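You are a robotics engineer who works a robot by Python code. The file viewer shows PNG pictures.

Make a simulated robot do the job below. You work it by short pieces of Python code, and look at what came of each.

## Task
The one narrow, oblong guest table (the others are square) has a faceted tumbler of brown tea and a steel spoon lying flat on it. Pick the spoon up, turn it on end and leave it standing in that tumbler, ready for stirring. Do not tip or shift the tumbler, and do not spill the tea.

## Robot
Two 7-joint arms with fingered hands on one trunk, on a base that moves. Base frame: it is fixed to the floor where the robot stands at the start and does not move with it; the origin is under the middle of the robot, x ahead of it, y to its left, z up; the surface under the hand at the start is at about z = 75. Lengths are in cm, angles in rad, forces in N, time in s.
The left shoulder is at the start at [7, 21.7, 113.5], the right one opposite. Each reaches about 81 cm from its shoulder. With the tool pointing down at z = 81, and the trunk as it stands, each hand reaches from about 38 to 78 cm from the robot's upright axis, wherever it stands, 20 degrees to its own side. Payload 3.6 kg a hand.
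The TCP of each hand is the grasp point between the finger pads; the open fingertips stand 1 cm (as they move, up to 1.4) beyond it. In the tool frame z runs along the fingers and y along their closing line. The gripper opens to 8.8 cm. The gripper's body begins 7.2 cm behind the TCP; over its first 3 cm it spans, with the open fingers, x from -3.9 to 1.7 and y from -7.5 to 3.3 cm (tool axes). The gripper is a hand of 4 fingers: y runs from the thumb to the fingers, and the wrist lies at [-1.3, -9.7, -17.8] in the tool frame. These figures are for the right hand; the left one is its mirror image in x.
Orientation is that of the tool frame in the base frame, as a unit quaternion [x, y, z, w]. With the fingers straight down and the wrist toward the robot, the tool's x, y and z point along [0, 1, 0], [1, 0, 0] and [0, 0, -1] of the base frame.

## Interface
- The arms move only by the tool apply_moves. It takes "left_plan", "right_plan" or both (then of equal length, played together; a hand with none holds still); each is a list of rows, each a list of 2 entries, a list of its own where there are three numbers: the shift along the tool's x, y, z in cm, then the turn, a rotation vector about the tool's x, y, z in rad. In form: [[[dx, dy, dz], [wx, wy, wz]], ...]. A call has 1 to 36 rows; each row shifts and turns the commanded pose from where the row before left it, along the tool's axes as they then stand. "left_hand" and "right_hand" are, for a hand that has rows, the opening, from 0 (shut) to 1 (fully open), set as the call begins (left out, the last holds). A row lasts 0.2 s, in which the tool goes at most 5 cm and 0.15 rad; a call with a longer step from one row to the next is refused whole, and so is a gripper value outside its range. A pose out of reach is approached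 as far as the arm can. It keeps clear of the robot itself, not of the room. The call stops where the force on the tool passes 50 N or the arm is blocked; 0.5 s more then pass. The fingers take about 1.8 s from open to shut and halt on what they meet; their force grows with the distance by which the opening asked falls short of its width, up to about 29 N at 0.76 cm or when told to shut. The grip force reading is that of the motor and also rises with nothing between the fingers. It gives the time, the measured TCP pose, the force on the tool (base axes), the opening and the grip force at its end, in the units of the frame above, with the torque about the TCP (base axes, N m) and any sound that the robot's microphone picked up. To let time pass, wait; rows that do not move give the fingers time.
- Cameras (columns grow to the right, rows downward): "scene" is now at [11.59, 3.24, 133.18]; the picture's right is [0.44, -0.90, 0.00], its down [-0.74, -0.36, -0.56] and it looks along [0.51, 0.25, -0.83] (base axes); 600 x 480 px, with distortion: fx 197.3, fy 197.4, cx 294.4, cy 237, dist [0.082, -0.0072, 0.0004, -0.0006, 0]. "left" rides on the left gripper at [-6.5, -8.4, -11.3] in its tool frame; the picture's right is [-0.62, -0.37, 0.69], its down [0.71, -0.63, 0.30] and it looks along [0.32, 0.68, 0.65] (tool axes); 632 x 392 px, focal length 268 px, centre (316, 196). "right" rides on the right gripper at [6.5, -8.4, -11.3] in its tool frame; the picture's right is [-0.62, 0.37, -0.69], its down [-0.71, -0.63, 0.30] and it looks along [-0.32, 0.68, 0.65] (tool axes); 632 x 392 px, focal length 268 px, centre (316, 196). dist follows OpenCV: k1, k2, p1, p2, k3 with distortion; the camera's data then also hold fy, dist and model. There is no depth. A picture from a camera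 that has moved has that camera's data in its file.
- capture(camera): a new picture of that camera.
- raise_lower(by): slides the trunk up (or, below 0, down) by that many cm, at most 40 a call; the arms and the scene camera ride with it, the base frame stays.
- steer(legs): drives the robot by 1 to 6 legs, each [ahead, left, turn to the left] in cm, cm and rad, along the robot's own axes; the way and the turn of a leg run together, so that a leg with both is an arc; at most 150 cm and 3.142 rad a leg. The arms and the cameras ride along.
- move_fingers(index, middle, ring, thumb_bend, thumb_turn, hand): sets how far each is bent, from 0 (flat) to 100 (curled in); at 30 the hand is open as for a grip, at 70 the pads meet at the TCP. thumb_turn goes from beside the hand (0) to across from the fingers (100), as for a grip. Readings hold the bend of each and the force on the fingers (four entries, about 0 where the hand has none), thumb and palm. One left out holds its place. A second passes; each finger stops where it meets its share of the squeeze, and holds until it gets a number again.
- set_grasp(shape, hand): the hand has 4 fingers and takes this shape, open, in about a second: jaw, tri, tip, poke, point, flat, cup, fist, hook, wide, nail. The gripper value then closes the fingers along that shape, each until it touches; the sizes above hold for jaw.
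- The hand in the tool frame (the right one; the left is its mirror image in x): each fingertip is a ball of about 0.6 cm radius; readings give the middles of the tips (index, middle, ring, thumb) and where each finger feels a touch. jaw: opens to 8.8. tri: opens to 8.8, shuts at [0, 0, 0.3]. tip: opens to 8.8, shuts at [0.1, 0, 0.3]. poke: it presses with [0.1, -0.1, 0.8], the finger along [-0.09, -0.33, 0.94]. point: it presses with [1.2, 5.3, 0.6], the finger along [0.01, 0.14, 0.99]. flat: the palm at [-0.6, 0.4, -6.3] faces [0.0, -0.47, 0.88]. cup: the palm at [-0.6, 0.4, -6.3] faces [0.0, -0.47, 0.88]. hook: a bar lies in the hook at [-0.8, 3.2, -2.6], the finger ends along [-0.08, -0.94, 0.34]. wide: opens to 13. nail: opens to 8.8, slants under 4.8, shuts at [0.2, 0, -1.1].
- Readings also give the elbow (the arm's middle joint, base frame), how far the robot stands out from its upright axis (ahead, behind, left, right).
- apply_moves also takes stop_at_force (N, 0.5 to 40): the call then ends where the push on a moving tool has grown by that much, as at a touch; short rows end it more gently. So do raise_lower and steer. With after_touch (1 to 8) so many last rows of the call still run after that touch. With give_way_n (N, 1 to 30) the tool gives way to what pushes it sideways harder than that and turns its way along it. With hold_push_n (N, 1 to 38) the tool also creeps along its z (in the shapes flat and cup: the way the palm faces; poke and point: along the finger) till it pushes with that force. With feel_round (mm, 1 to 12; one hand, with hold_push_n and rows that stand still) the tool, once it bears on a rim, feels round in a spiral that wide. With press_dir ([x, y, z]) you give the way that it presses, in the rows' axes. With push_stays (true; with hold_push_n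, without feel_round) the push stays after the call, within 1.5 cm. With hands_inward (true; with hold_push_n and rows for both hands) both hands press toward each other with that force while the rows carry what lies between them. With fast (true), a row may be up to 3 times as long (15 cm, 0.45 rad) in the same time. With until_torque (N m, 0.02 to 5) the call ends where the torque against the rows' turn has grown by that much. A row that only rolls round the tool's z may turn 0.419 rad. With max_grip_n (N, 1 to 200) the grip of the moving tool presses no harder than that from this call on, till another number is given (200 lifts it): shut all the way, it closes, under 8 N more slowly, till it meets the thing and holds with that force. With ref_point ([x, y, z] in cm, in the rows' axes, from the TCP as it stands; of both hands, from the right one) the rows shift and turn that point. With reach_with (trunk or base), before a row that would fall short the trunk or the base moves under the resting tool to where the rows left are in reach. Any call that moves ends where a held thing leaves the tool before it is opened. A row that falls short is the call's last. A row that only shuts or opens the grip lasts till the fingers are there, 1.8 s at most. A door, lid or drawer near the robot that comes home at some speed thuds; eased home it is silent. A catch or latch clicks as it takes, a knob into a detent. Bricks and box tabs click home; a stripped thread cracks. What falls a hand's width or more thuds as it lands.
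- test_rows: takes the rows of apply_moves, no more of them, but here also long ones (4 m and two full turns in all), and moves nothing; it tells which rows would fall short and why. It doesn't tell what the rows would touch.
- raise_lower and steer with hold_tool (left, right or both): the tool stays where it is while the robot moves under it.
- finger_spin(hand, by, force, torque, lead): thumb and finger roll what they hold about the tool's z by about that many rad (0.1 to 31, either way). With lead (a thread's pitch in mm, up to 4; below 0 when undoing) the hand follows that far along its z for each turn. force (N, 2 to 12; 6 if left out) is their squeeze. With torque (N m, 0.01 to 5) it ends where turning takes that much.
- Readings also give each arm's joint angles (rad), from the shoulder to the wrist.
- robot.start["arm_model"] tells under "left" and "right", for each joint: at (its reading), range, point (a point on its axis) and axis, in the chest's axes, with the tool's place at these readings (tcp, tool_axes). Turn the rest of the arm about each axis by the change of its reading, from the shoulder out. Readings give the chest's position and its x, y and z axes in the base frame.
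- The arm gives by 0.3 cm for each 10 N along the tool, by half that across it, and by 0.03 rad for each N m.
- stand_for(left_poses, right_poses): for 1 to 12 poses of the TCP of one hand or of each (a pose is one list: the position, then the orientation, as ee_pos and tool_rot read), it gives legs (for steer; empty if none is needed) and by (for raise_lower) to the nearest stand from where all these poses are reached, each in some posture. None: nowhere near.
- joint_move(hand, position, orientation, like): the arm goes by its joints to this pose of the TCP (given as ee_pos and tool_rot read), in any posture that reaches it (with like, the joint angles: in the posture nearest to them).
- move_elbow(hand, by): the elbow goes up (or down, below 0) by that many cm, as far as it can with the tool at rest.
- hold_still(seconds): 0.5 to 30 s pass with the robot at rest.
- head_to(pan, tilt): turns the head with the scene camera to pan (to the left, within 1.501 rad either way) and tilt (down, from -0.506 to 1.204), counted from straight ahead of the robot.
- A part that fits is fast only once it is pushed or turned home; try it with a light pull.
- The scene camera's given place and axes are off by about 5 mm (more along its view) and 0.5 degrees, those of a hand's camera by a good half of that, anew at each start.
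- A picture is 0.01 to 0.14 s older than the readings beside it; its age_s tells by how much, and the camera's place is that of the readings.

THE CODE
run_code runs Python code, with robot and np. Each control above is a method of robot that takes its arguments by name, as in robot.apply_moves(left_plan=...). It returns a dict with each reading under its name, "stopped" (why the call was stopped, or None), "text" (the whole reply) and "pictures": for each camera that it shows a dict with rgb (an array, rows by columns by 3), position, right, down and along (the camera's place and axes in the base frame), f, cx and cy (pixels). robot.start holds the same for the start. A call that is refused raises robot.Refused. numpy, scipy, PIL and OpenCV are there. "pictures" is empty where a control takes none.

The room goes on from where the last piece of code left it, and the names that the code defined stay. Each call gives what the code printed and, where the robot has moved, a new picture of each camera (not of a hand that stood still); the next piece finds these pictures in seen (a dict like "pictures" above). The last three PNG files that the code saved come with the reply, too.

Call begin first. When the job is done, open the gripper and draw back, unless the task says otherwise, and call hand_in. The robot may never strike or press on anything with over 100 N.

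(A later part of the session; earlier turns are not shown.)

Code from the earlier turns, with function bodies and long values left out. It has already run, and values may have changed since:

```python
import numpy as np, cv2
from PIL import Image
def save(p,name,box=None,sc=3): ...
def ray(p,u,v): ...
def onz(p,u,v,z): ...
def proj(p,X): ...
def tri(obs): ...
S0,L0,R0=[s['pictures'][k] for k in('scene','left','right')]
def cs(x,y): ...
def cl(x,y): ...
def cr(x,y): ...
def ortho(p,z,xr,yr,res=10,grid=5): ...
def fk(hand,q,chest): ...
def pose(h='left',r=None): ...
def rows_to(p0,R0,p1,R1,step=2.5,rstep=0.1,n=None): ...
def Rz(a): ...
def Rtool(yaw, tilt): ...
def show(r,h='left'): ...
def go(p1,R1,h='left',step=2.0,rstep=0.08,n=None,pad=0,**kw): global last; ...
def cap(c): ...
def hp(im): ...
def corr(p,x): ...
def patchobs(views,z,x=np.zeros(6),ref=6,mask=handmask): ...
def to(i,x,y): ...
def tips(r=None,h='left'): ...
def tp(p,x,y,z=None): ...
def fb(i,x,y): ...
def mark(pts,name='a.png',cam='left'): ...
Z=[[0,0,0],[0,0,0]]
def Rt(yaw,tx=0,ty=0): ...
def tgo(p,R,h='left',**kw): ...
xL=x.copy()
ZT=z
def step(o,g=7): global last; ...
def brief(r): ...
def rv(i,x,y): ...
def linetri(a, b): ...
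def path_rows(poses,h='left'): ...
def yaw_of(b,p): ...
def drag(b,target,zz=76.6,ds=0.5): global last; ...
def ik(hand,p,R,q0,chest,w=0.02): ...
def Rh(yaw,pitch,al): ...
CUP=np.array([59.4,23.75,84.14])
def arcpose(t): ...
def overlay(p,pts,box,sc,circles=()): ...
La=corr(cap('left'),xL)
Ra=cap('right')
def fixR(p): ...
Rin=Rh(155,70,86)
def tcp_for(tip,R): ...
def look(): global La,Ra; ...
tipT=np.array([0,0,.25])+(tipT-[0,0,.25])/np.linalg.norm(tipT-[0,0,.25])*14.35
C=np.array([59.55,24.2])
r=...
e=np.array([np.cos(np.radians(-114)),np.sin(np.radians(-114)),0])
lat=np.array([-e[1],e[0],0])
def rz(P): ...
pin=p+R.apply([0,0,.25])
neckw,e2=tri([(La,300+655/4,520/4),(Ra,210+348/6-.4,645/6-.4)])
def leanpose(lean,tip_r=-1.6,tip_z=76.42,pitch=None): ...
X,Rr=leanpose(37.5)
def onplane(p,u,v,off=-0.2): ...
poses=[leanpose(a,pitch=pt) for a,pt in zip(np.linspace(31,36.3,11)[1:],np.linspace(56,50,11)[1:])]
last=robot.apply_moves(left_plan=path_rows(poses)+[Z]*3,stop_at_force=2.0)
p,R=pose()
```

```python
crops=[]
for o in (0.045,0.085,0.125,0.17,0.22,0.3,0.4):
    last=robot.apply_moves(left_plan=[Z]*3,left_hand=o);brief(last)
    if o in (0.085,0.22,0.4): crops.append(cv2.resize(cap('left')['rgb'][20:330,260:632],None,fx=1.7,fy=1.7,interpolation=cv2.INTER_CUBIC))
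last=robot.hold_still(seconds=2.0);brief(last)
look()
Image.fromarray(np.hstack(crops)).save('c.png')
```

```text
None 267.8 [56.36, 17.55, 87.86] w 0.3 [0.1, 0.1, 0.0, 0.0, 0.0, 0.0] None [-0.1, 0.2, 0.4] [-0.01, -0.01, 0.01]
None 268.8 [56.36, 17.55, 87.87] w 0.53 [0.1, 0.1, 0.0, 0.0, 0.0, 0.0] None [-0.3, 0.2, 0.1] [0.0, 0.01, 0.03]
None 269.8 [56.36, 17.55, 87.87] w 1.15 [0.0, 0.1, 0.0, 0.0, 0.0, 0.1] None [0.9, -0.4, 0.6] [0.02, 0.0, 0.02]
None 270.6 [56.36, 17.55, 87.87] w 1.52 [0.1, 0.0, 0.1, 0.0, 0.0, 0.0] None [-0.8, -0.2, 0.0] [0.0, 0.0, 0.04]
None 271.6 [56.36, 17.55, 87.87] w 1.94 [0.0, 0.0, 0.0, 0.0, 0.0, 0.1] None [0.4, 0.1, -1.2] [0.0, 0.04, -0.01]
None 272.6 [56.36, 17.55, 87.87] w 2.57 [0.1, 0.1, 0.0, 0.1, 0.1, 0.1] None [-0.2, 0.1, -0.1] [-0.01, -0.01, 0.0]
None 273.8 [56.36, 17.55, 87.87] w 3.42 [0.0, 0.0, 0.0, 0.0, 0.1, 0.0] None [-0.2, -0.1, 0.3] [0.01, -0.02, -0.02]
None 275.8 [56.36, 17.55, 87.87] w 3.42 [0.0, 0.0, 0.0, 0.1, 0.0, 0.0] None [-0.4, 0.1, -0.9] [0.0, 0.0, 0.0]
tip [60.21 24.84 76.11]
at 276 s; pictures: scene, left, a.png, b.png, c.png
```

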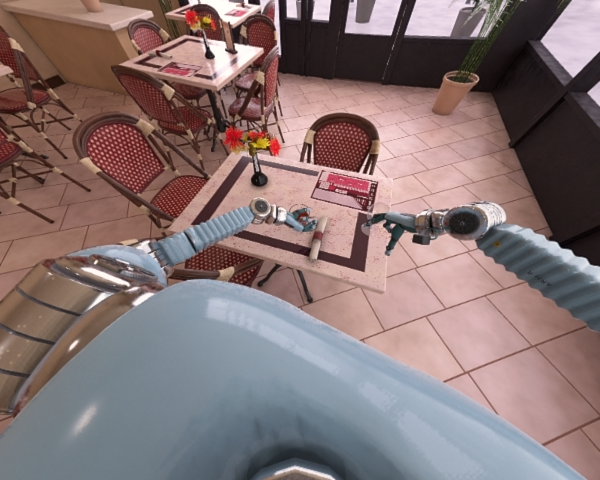

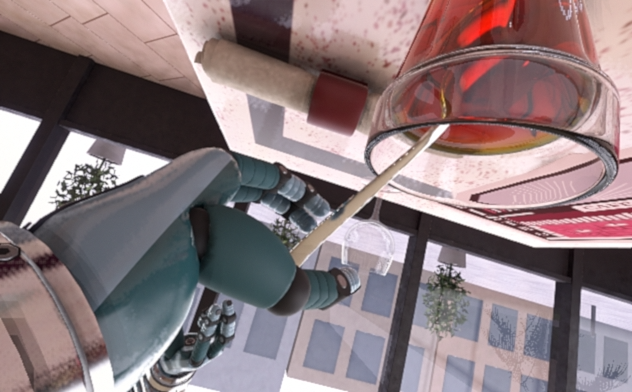

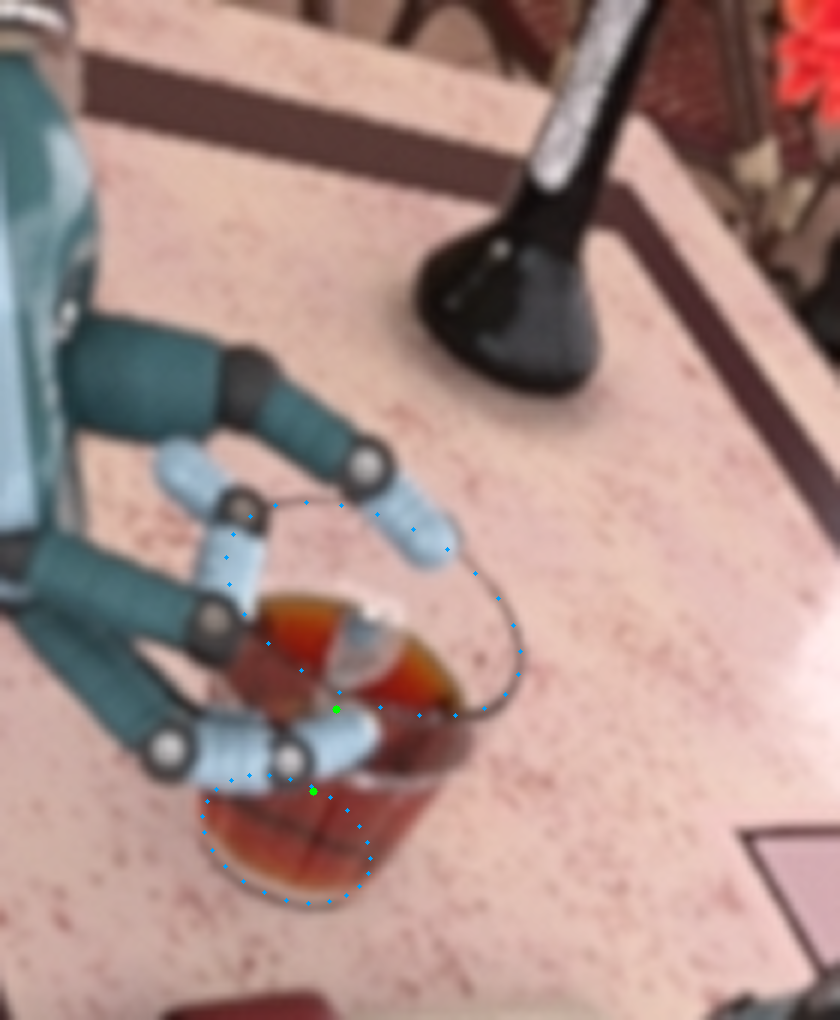

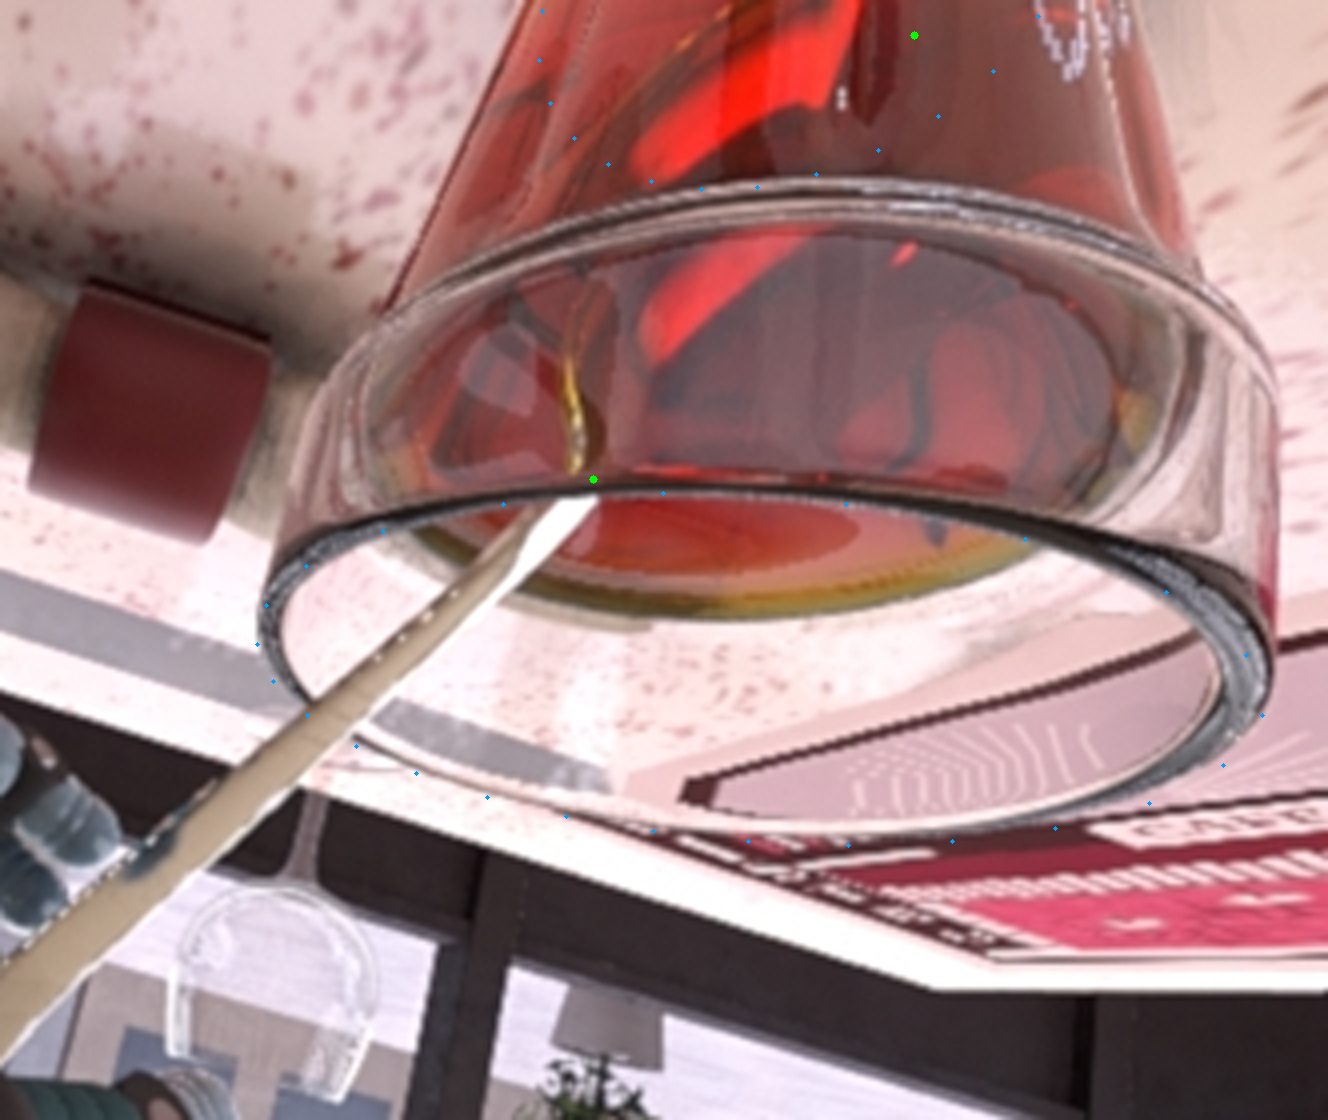

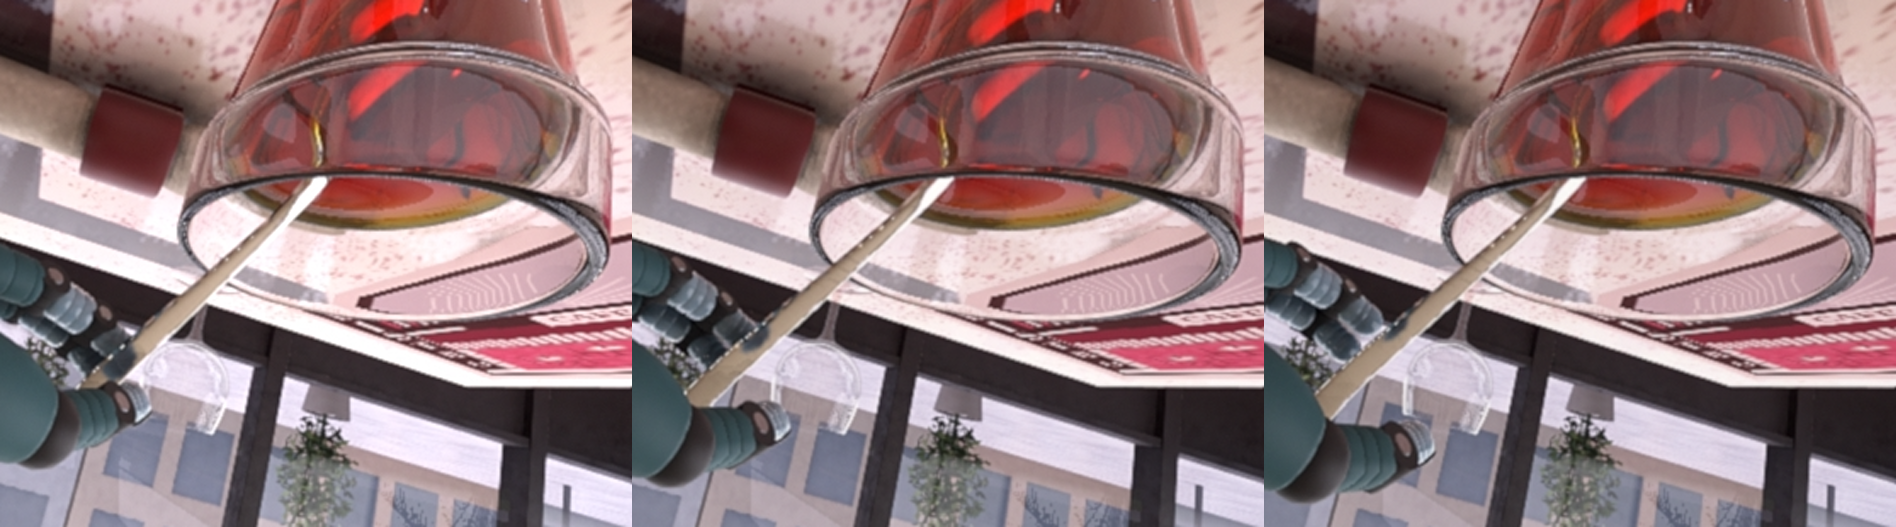

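```python
p,R=pose()
r=tgo(p-R.apply([0,0,7.5]),R,step=0.5,pad=1,stop_at_force=3);brief(last)
La=corr(cap('left'),xL)
p,R=pose()
r=tgo(p+[-3,5,6],R,step=1,pad=1,stop_at_force=5);brief(last)
r=tgo([45,33,100],Rh(140,25,50),step=1.2,rstep=0.07,pad=2,stop_at_force=6,left_hand=1.0);brief(last);print(last['left_elbow'],last['left_joint angles'])
robot.hold_still(seconds=3)
Lb=corr(cap('left'),xL);Ra=fixR(cap('right'))
circ=[(CUP,4.05),([59.4,23.75,ZT],2.6)]
Image.fromarray(overlay(Ra,[],(210,40,350,170),7,circ)).save('a.png')
Image.fromarray(overlay(La,[],(250,0,632,330),3,circ)).save('b.png')
Image.fromarray(overlay(Lb,[],(250,0,632,392),3,circ)).save('c.png')
```

```text
None 279.4 [49.74, 21.04, 88.36] w 3.42 [0.1, 0.0, 0.1, 0.0, 0.0, 0.1] None [-0.2, 0.1, 0.4] [0.0, -0.01, -0.02]
None 283.1 [46.64, 26.14, 94.3] w 3.42 [0.0, 0.1, 0.0, 0.0, 0.0, 0.0] None [-0.4, 0.0, -0.1] [0.02, -0.03, -0.01]
None 287.4 [45.1, 32.83, 99.92] w 8.64 [0.0, 0.0, 0.1, 0.0, 0.1, 0.1] None [0.4, 0.4, -0.2] [0.01, 0.02, 0.0]
[11.73, 48.2, 117.99] [0.272, 1.321, -0.311, 1.761, 1.812, -1.553, 2.749]
at 290 s; pictures: scene, left, a.png, b.png, c.png
```

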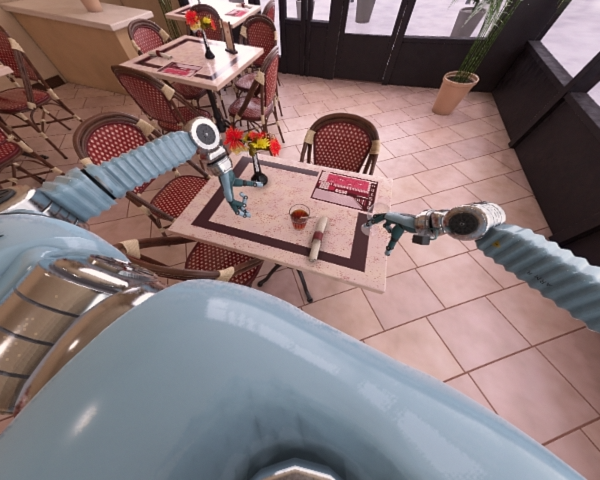

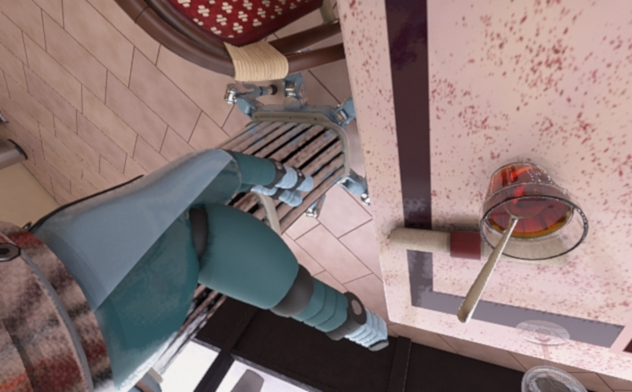

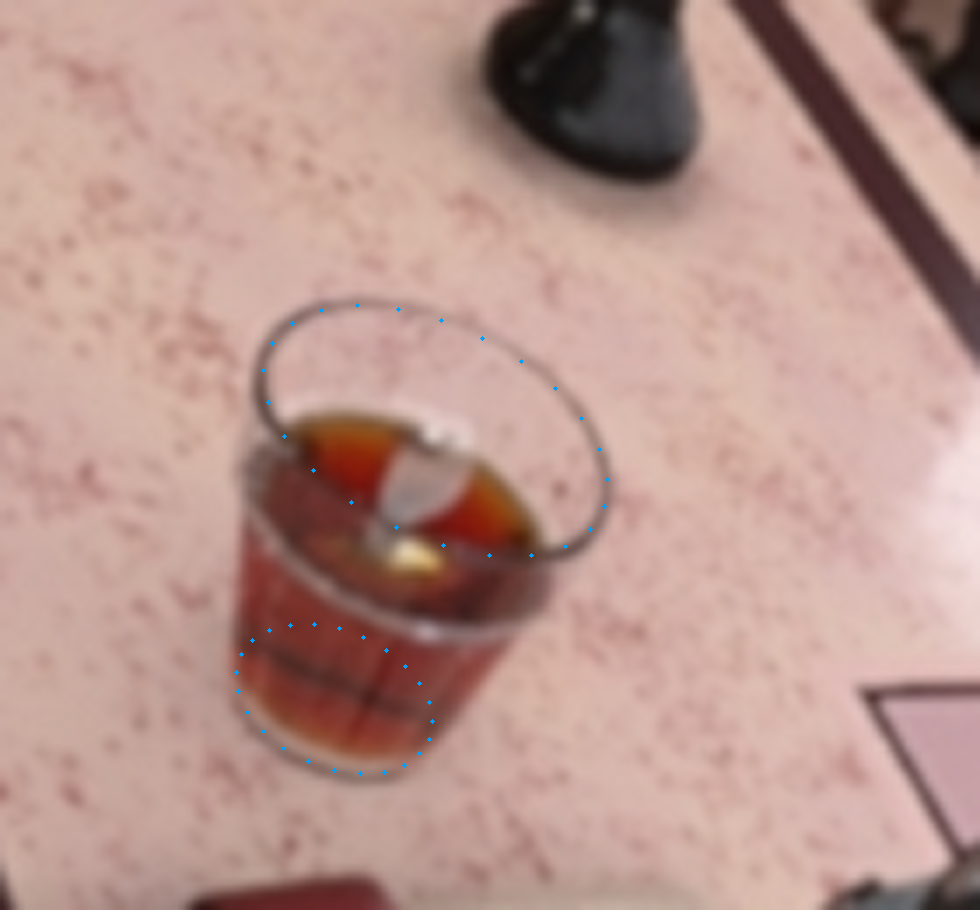

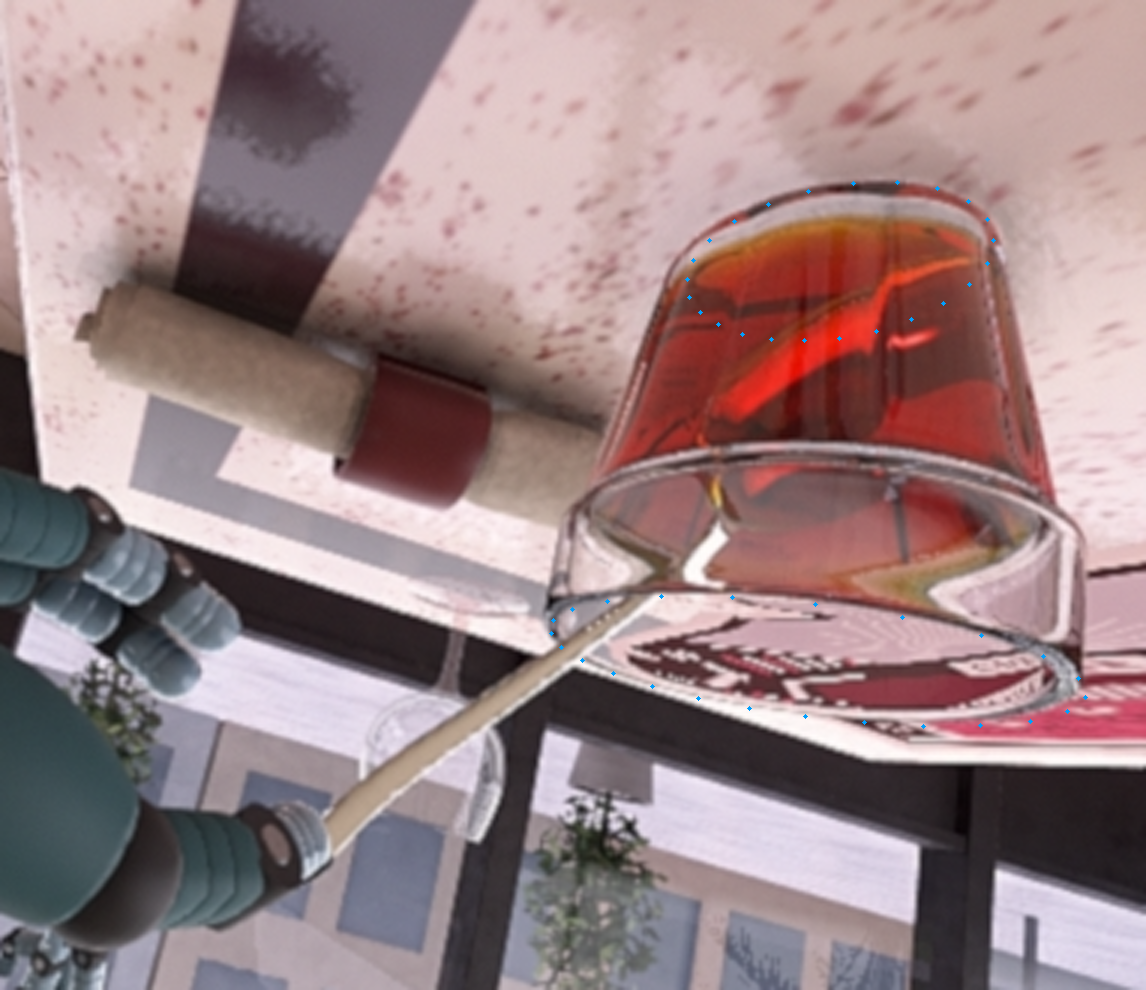

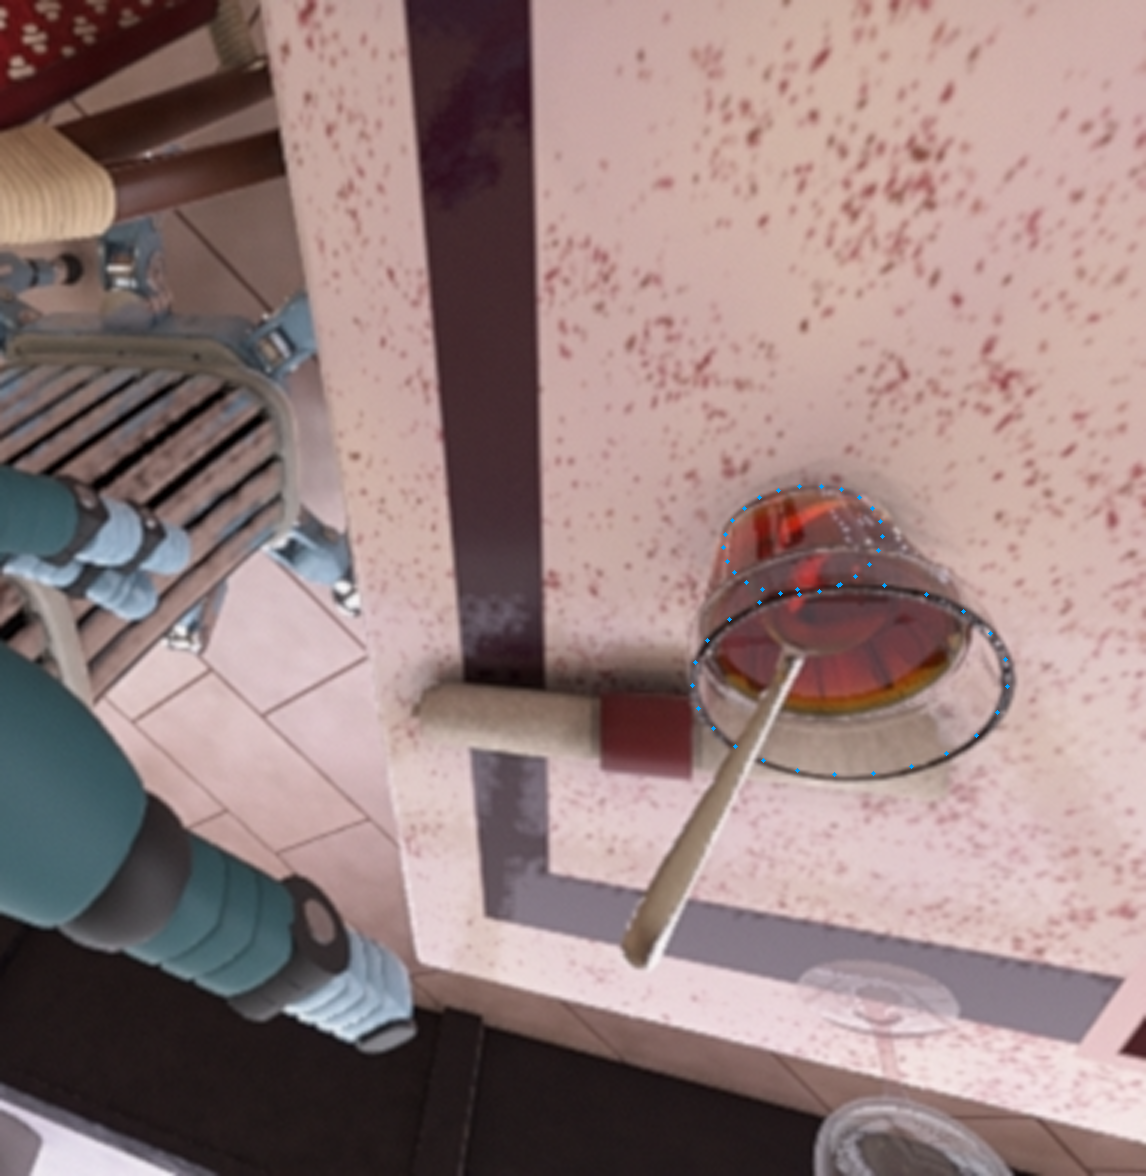

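```python
endw,e_=tri([(Lb,250+640/3-.33,965/3-.33),(Ra,210+447/7-.43,40+436/7-.43)]);print('end',endw,e_,rz(endw))
print('lean deg',np.degrees(np.arccos(np.clip((endw[2]-76.3)/18.65,0,1))))
r=tgo([42,-12,106],Rt(35,10,0),'right',step=2,rstep=0.08,pad=1)
r=tgo([42,37,105],Rh(140,25,50),step=1.5,rstep=0.07,pad=1)
last=robot.hold_still(seconds=8);brief(last)
Lc=corr(cap('left'),xL);Sb=cap('scene')
Image.fromarray(overlay(Lc,[endw],(330,100,632,392),3,circ)).save('b.png')
Image.fromarray(np.hstack([ortho(p,ZT,(10,115),(-22,90),7,0) for p in (S0,Sb)])).save('a.png')
```

```text
end [55.14 15.27 90.65] [0.14 0.14] [ 9.48 -0.45 90.65]
lean deg 39.67681541122476
None 301.7 [42.02, 36.95, 105.11] w 8.64 [0.0, 0.0, 0.0, 0.0, 0.0, 0.0] None [-0.3, -0.4, -0.7] [-0.04, 0.01, 0.0]
at 302 s; pictures: scene, right, left, b.png, a.png
```

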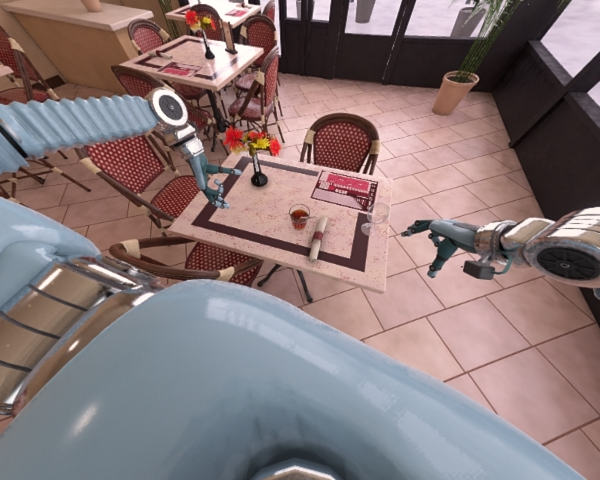

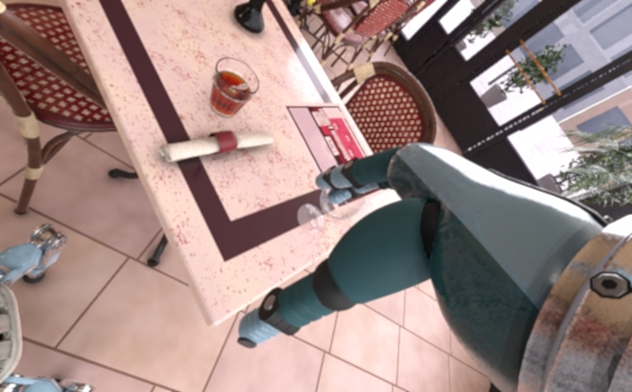

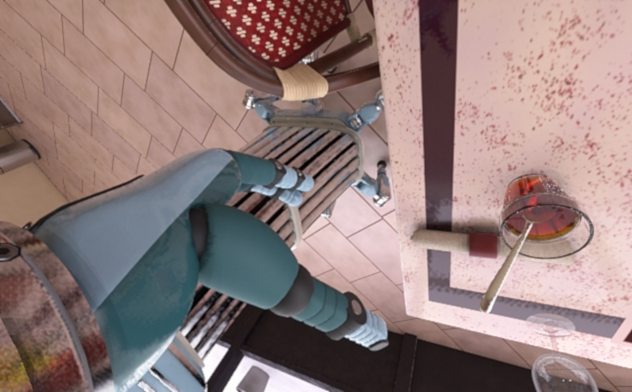

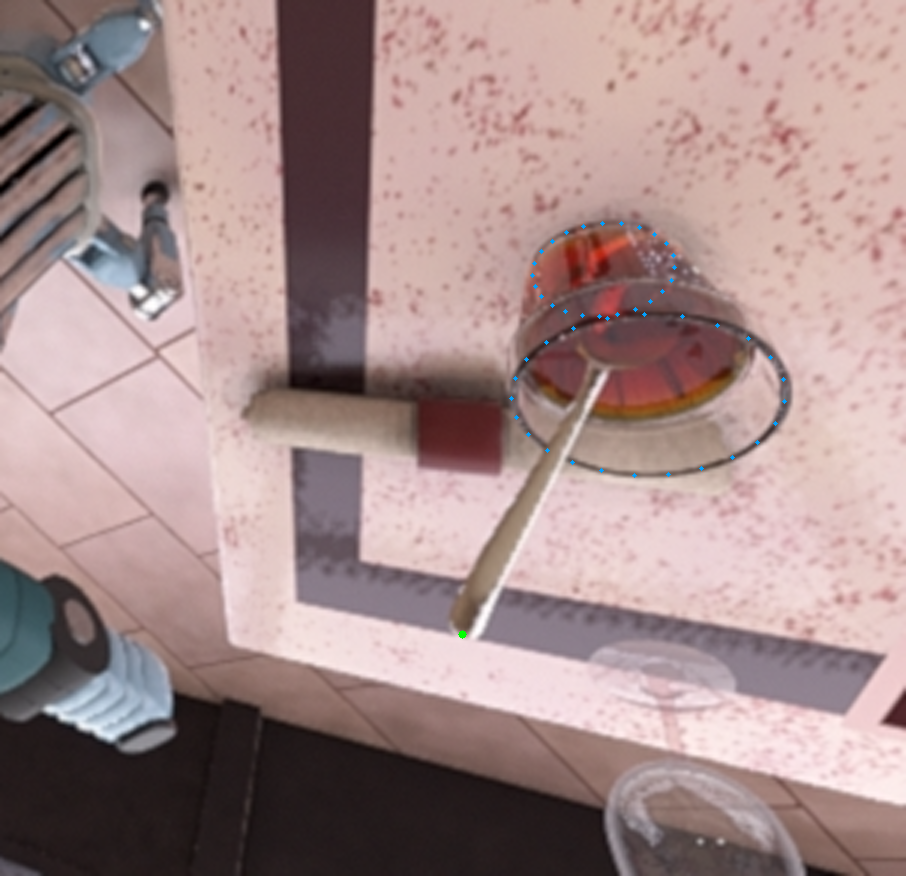

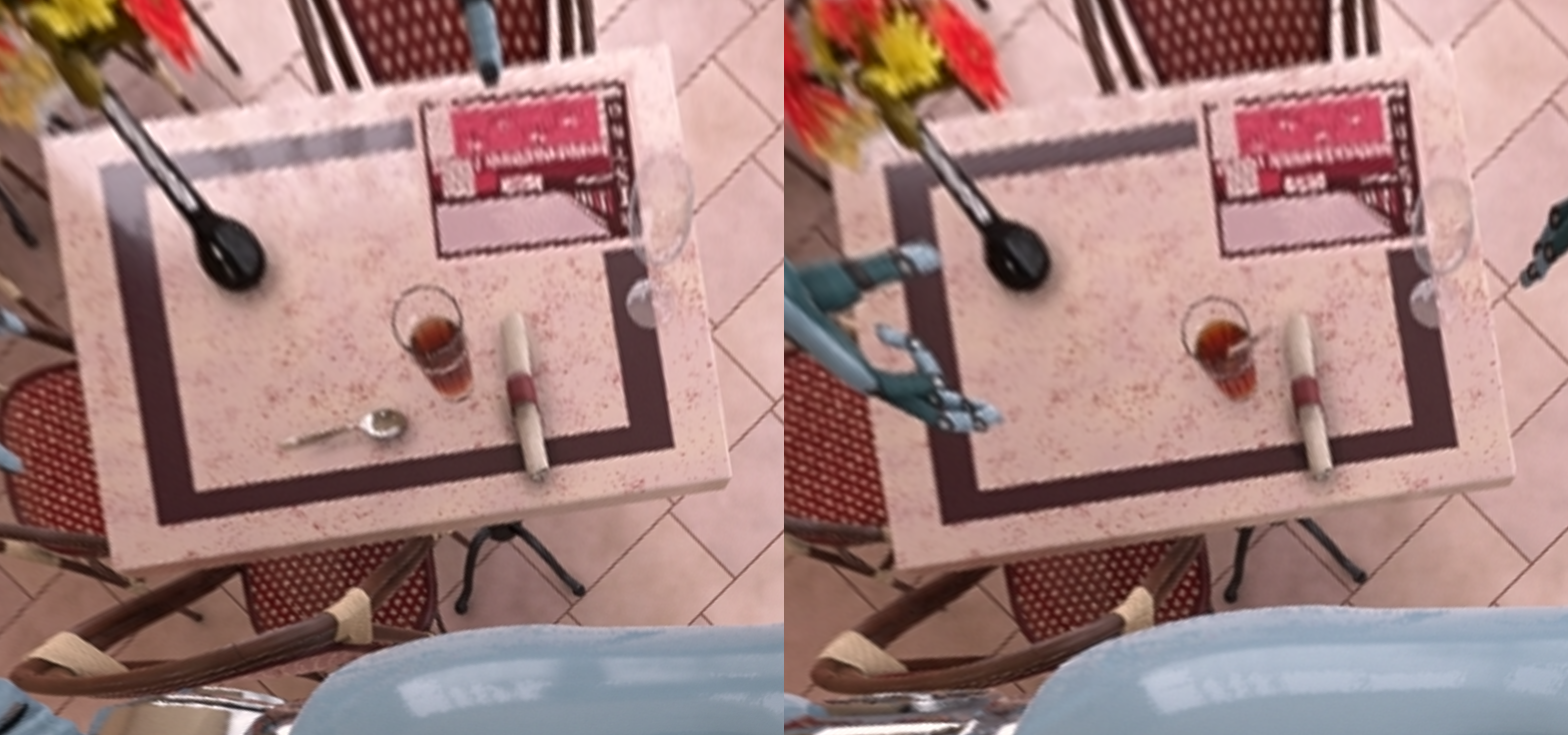

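Request:
hand_in()

```text
Handed in.
```

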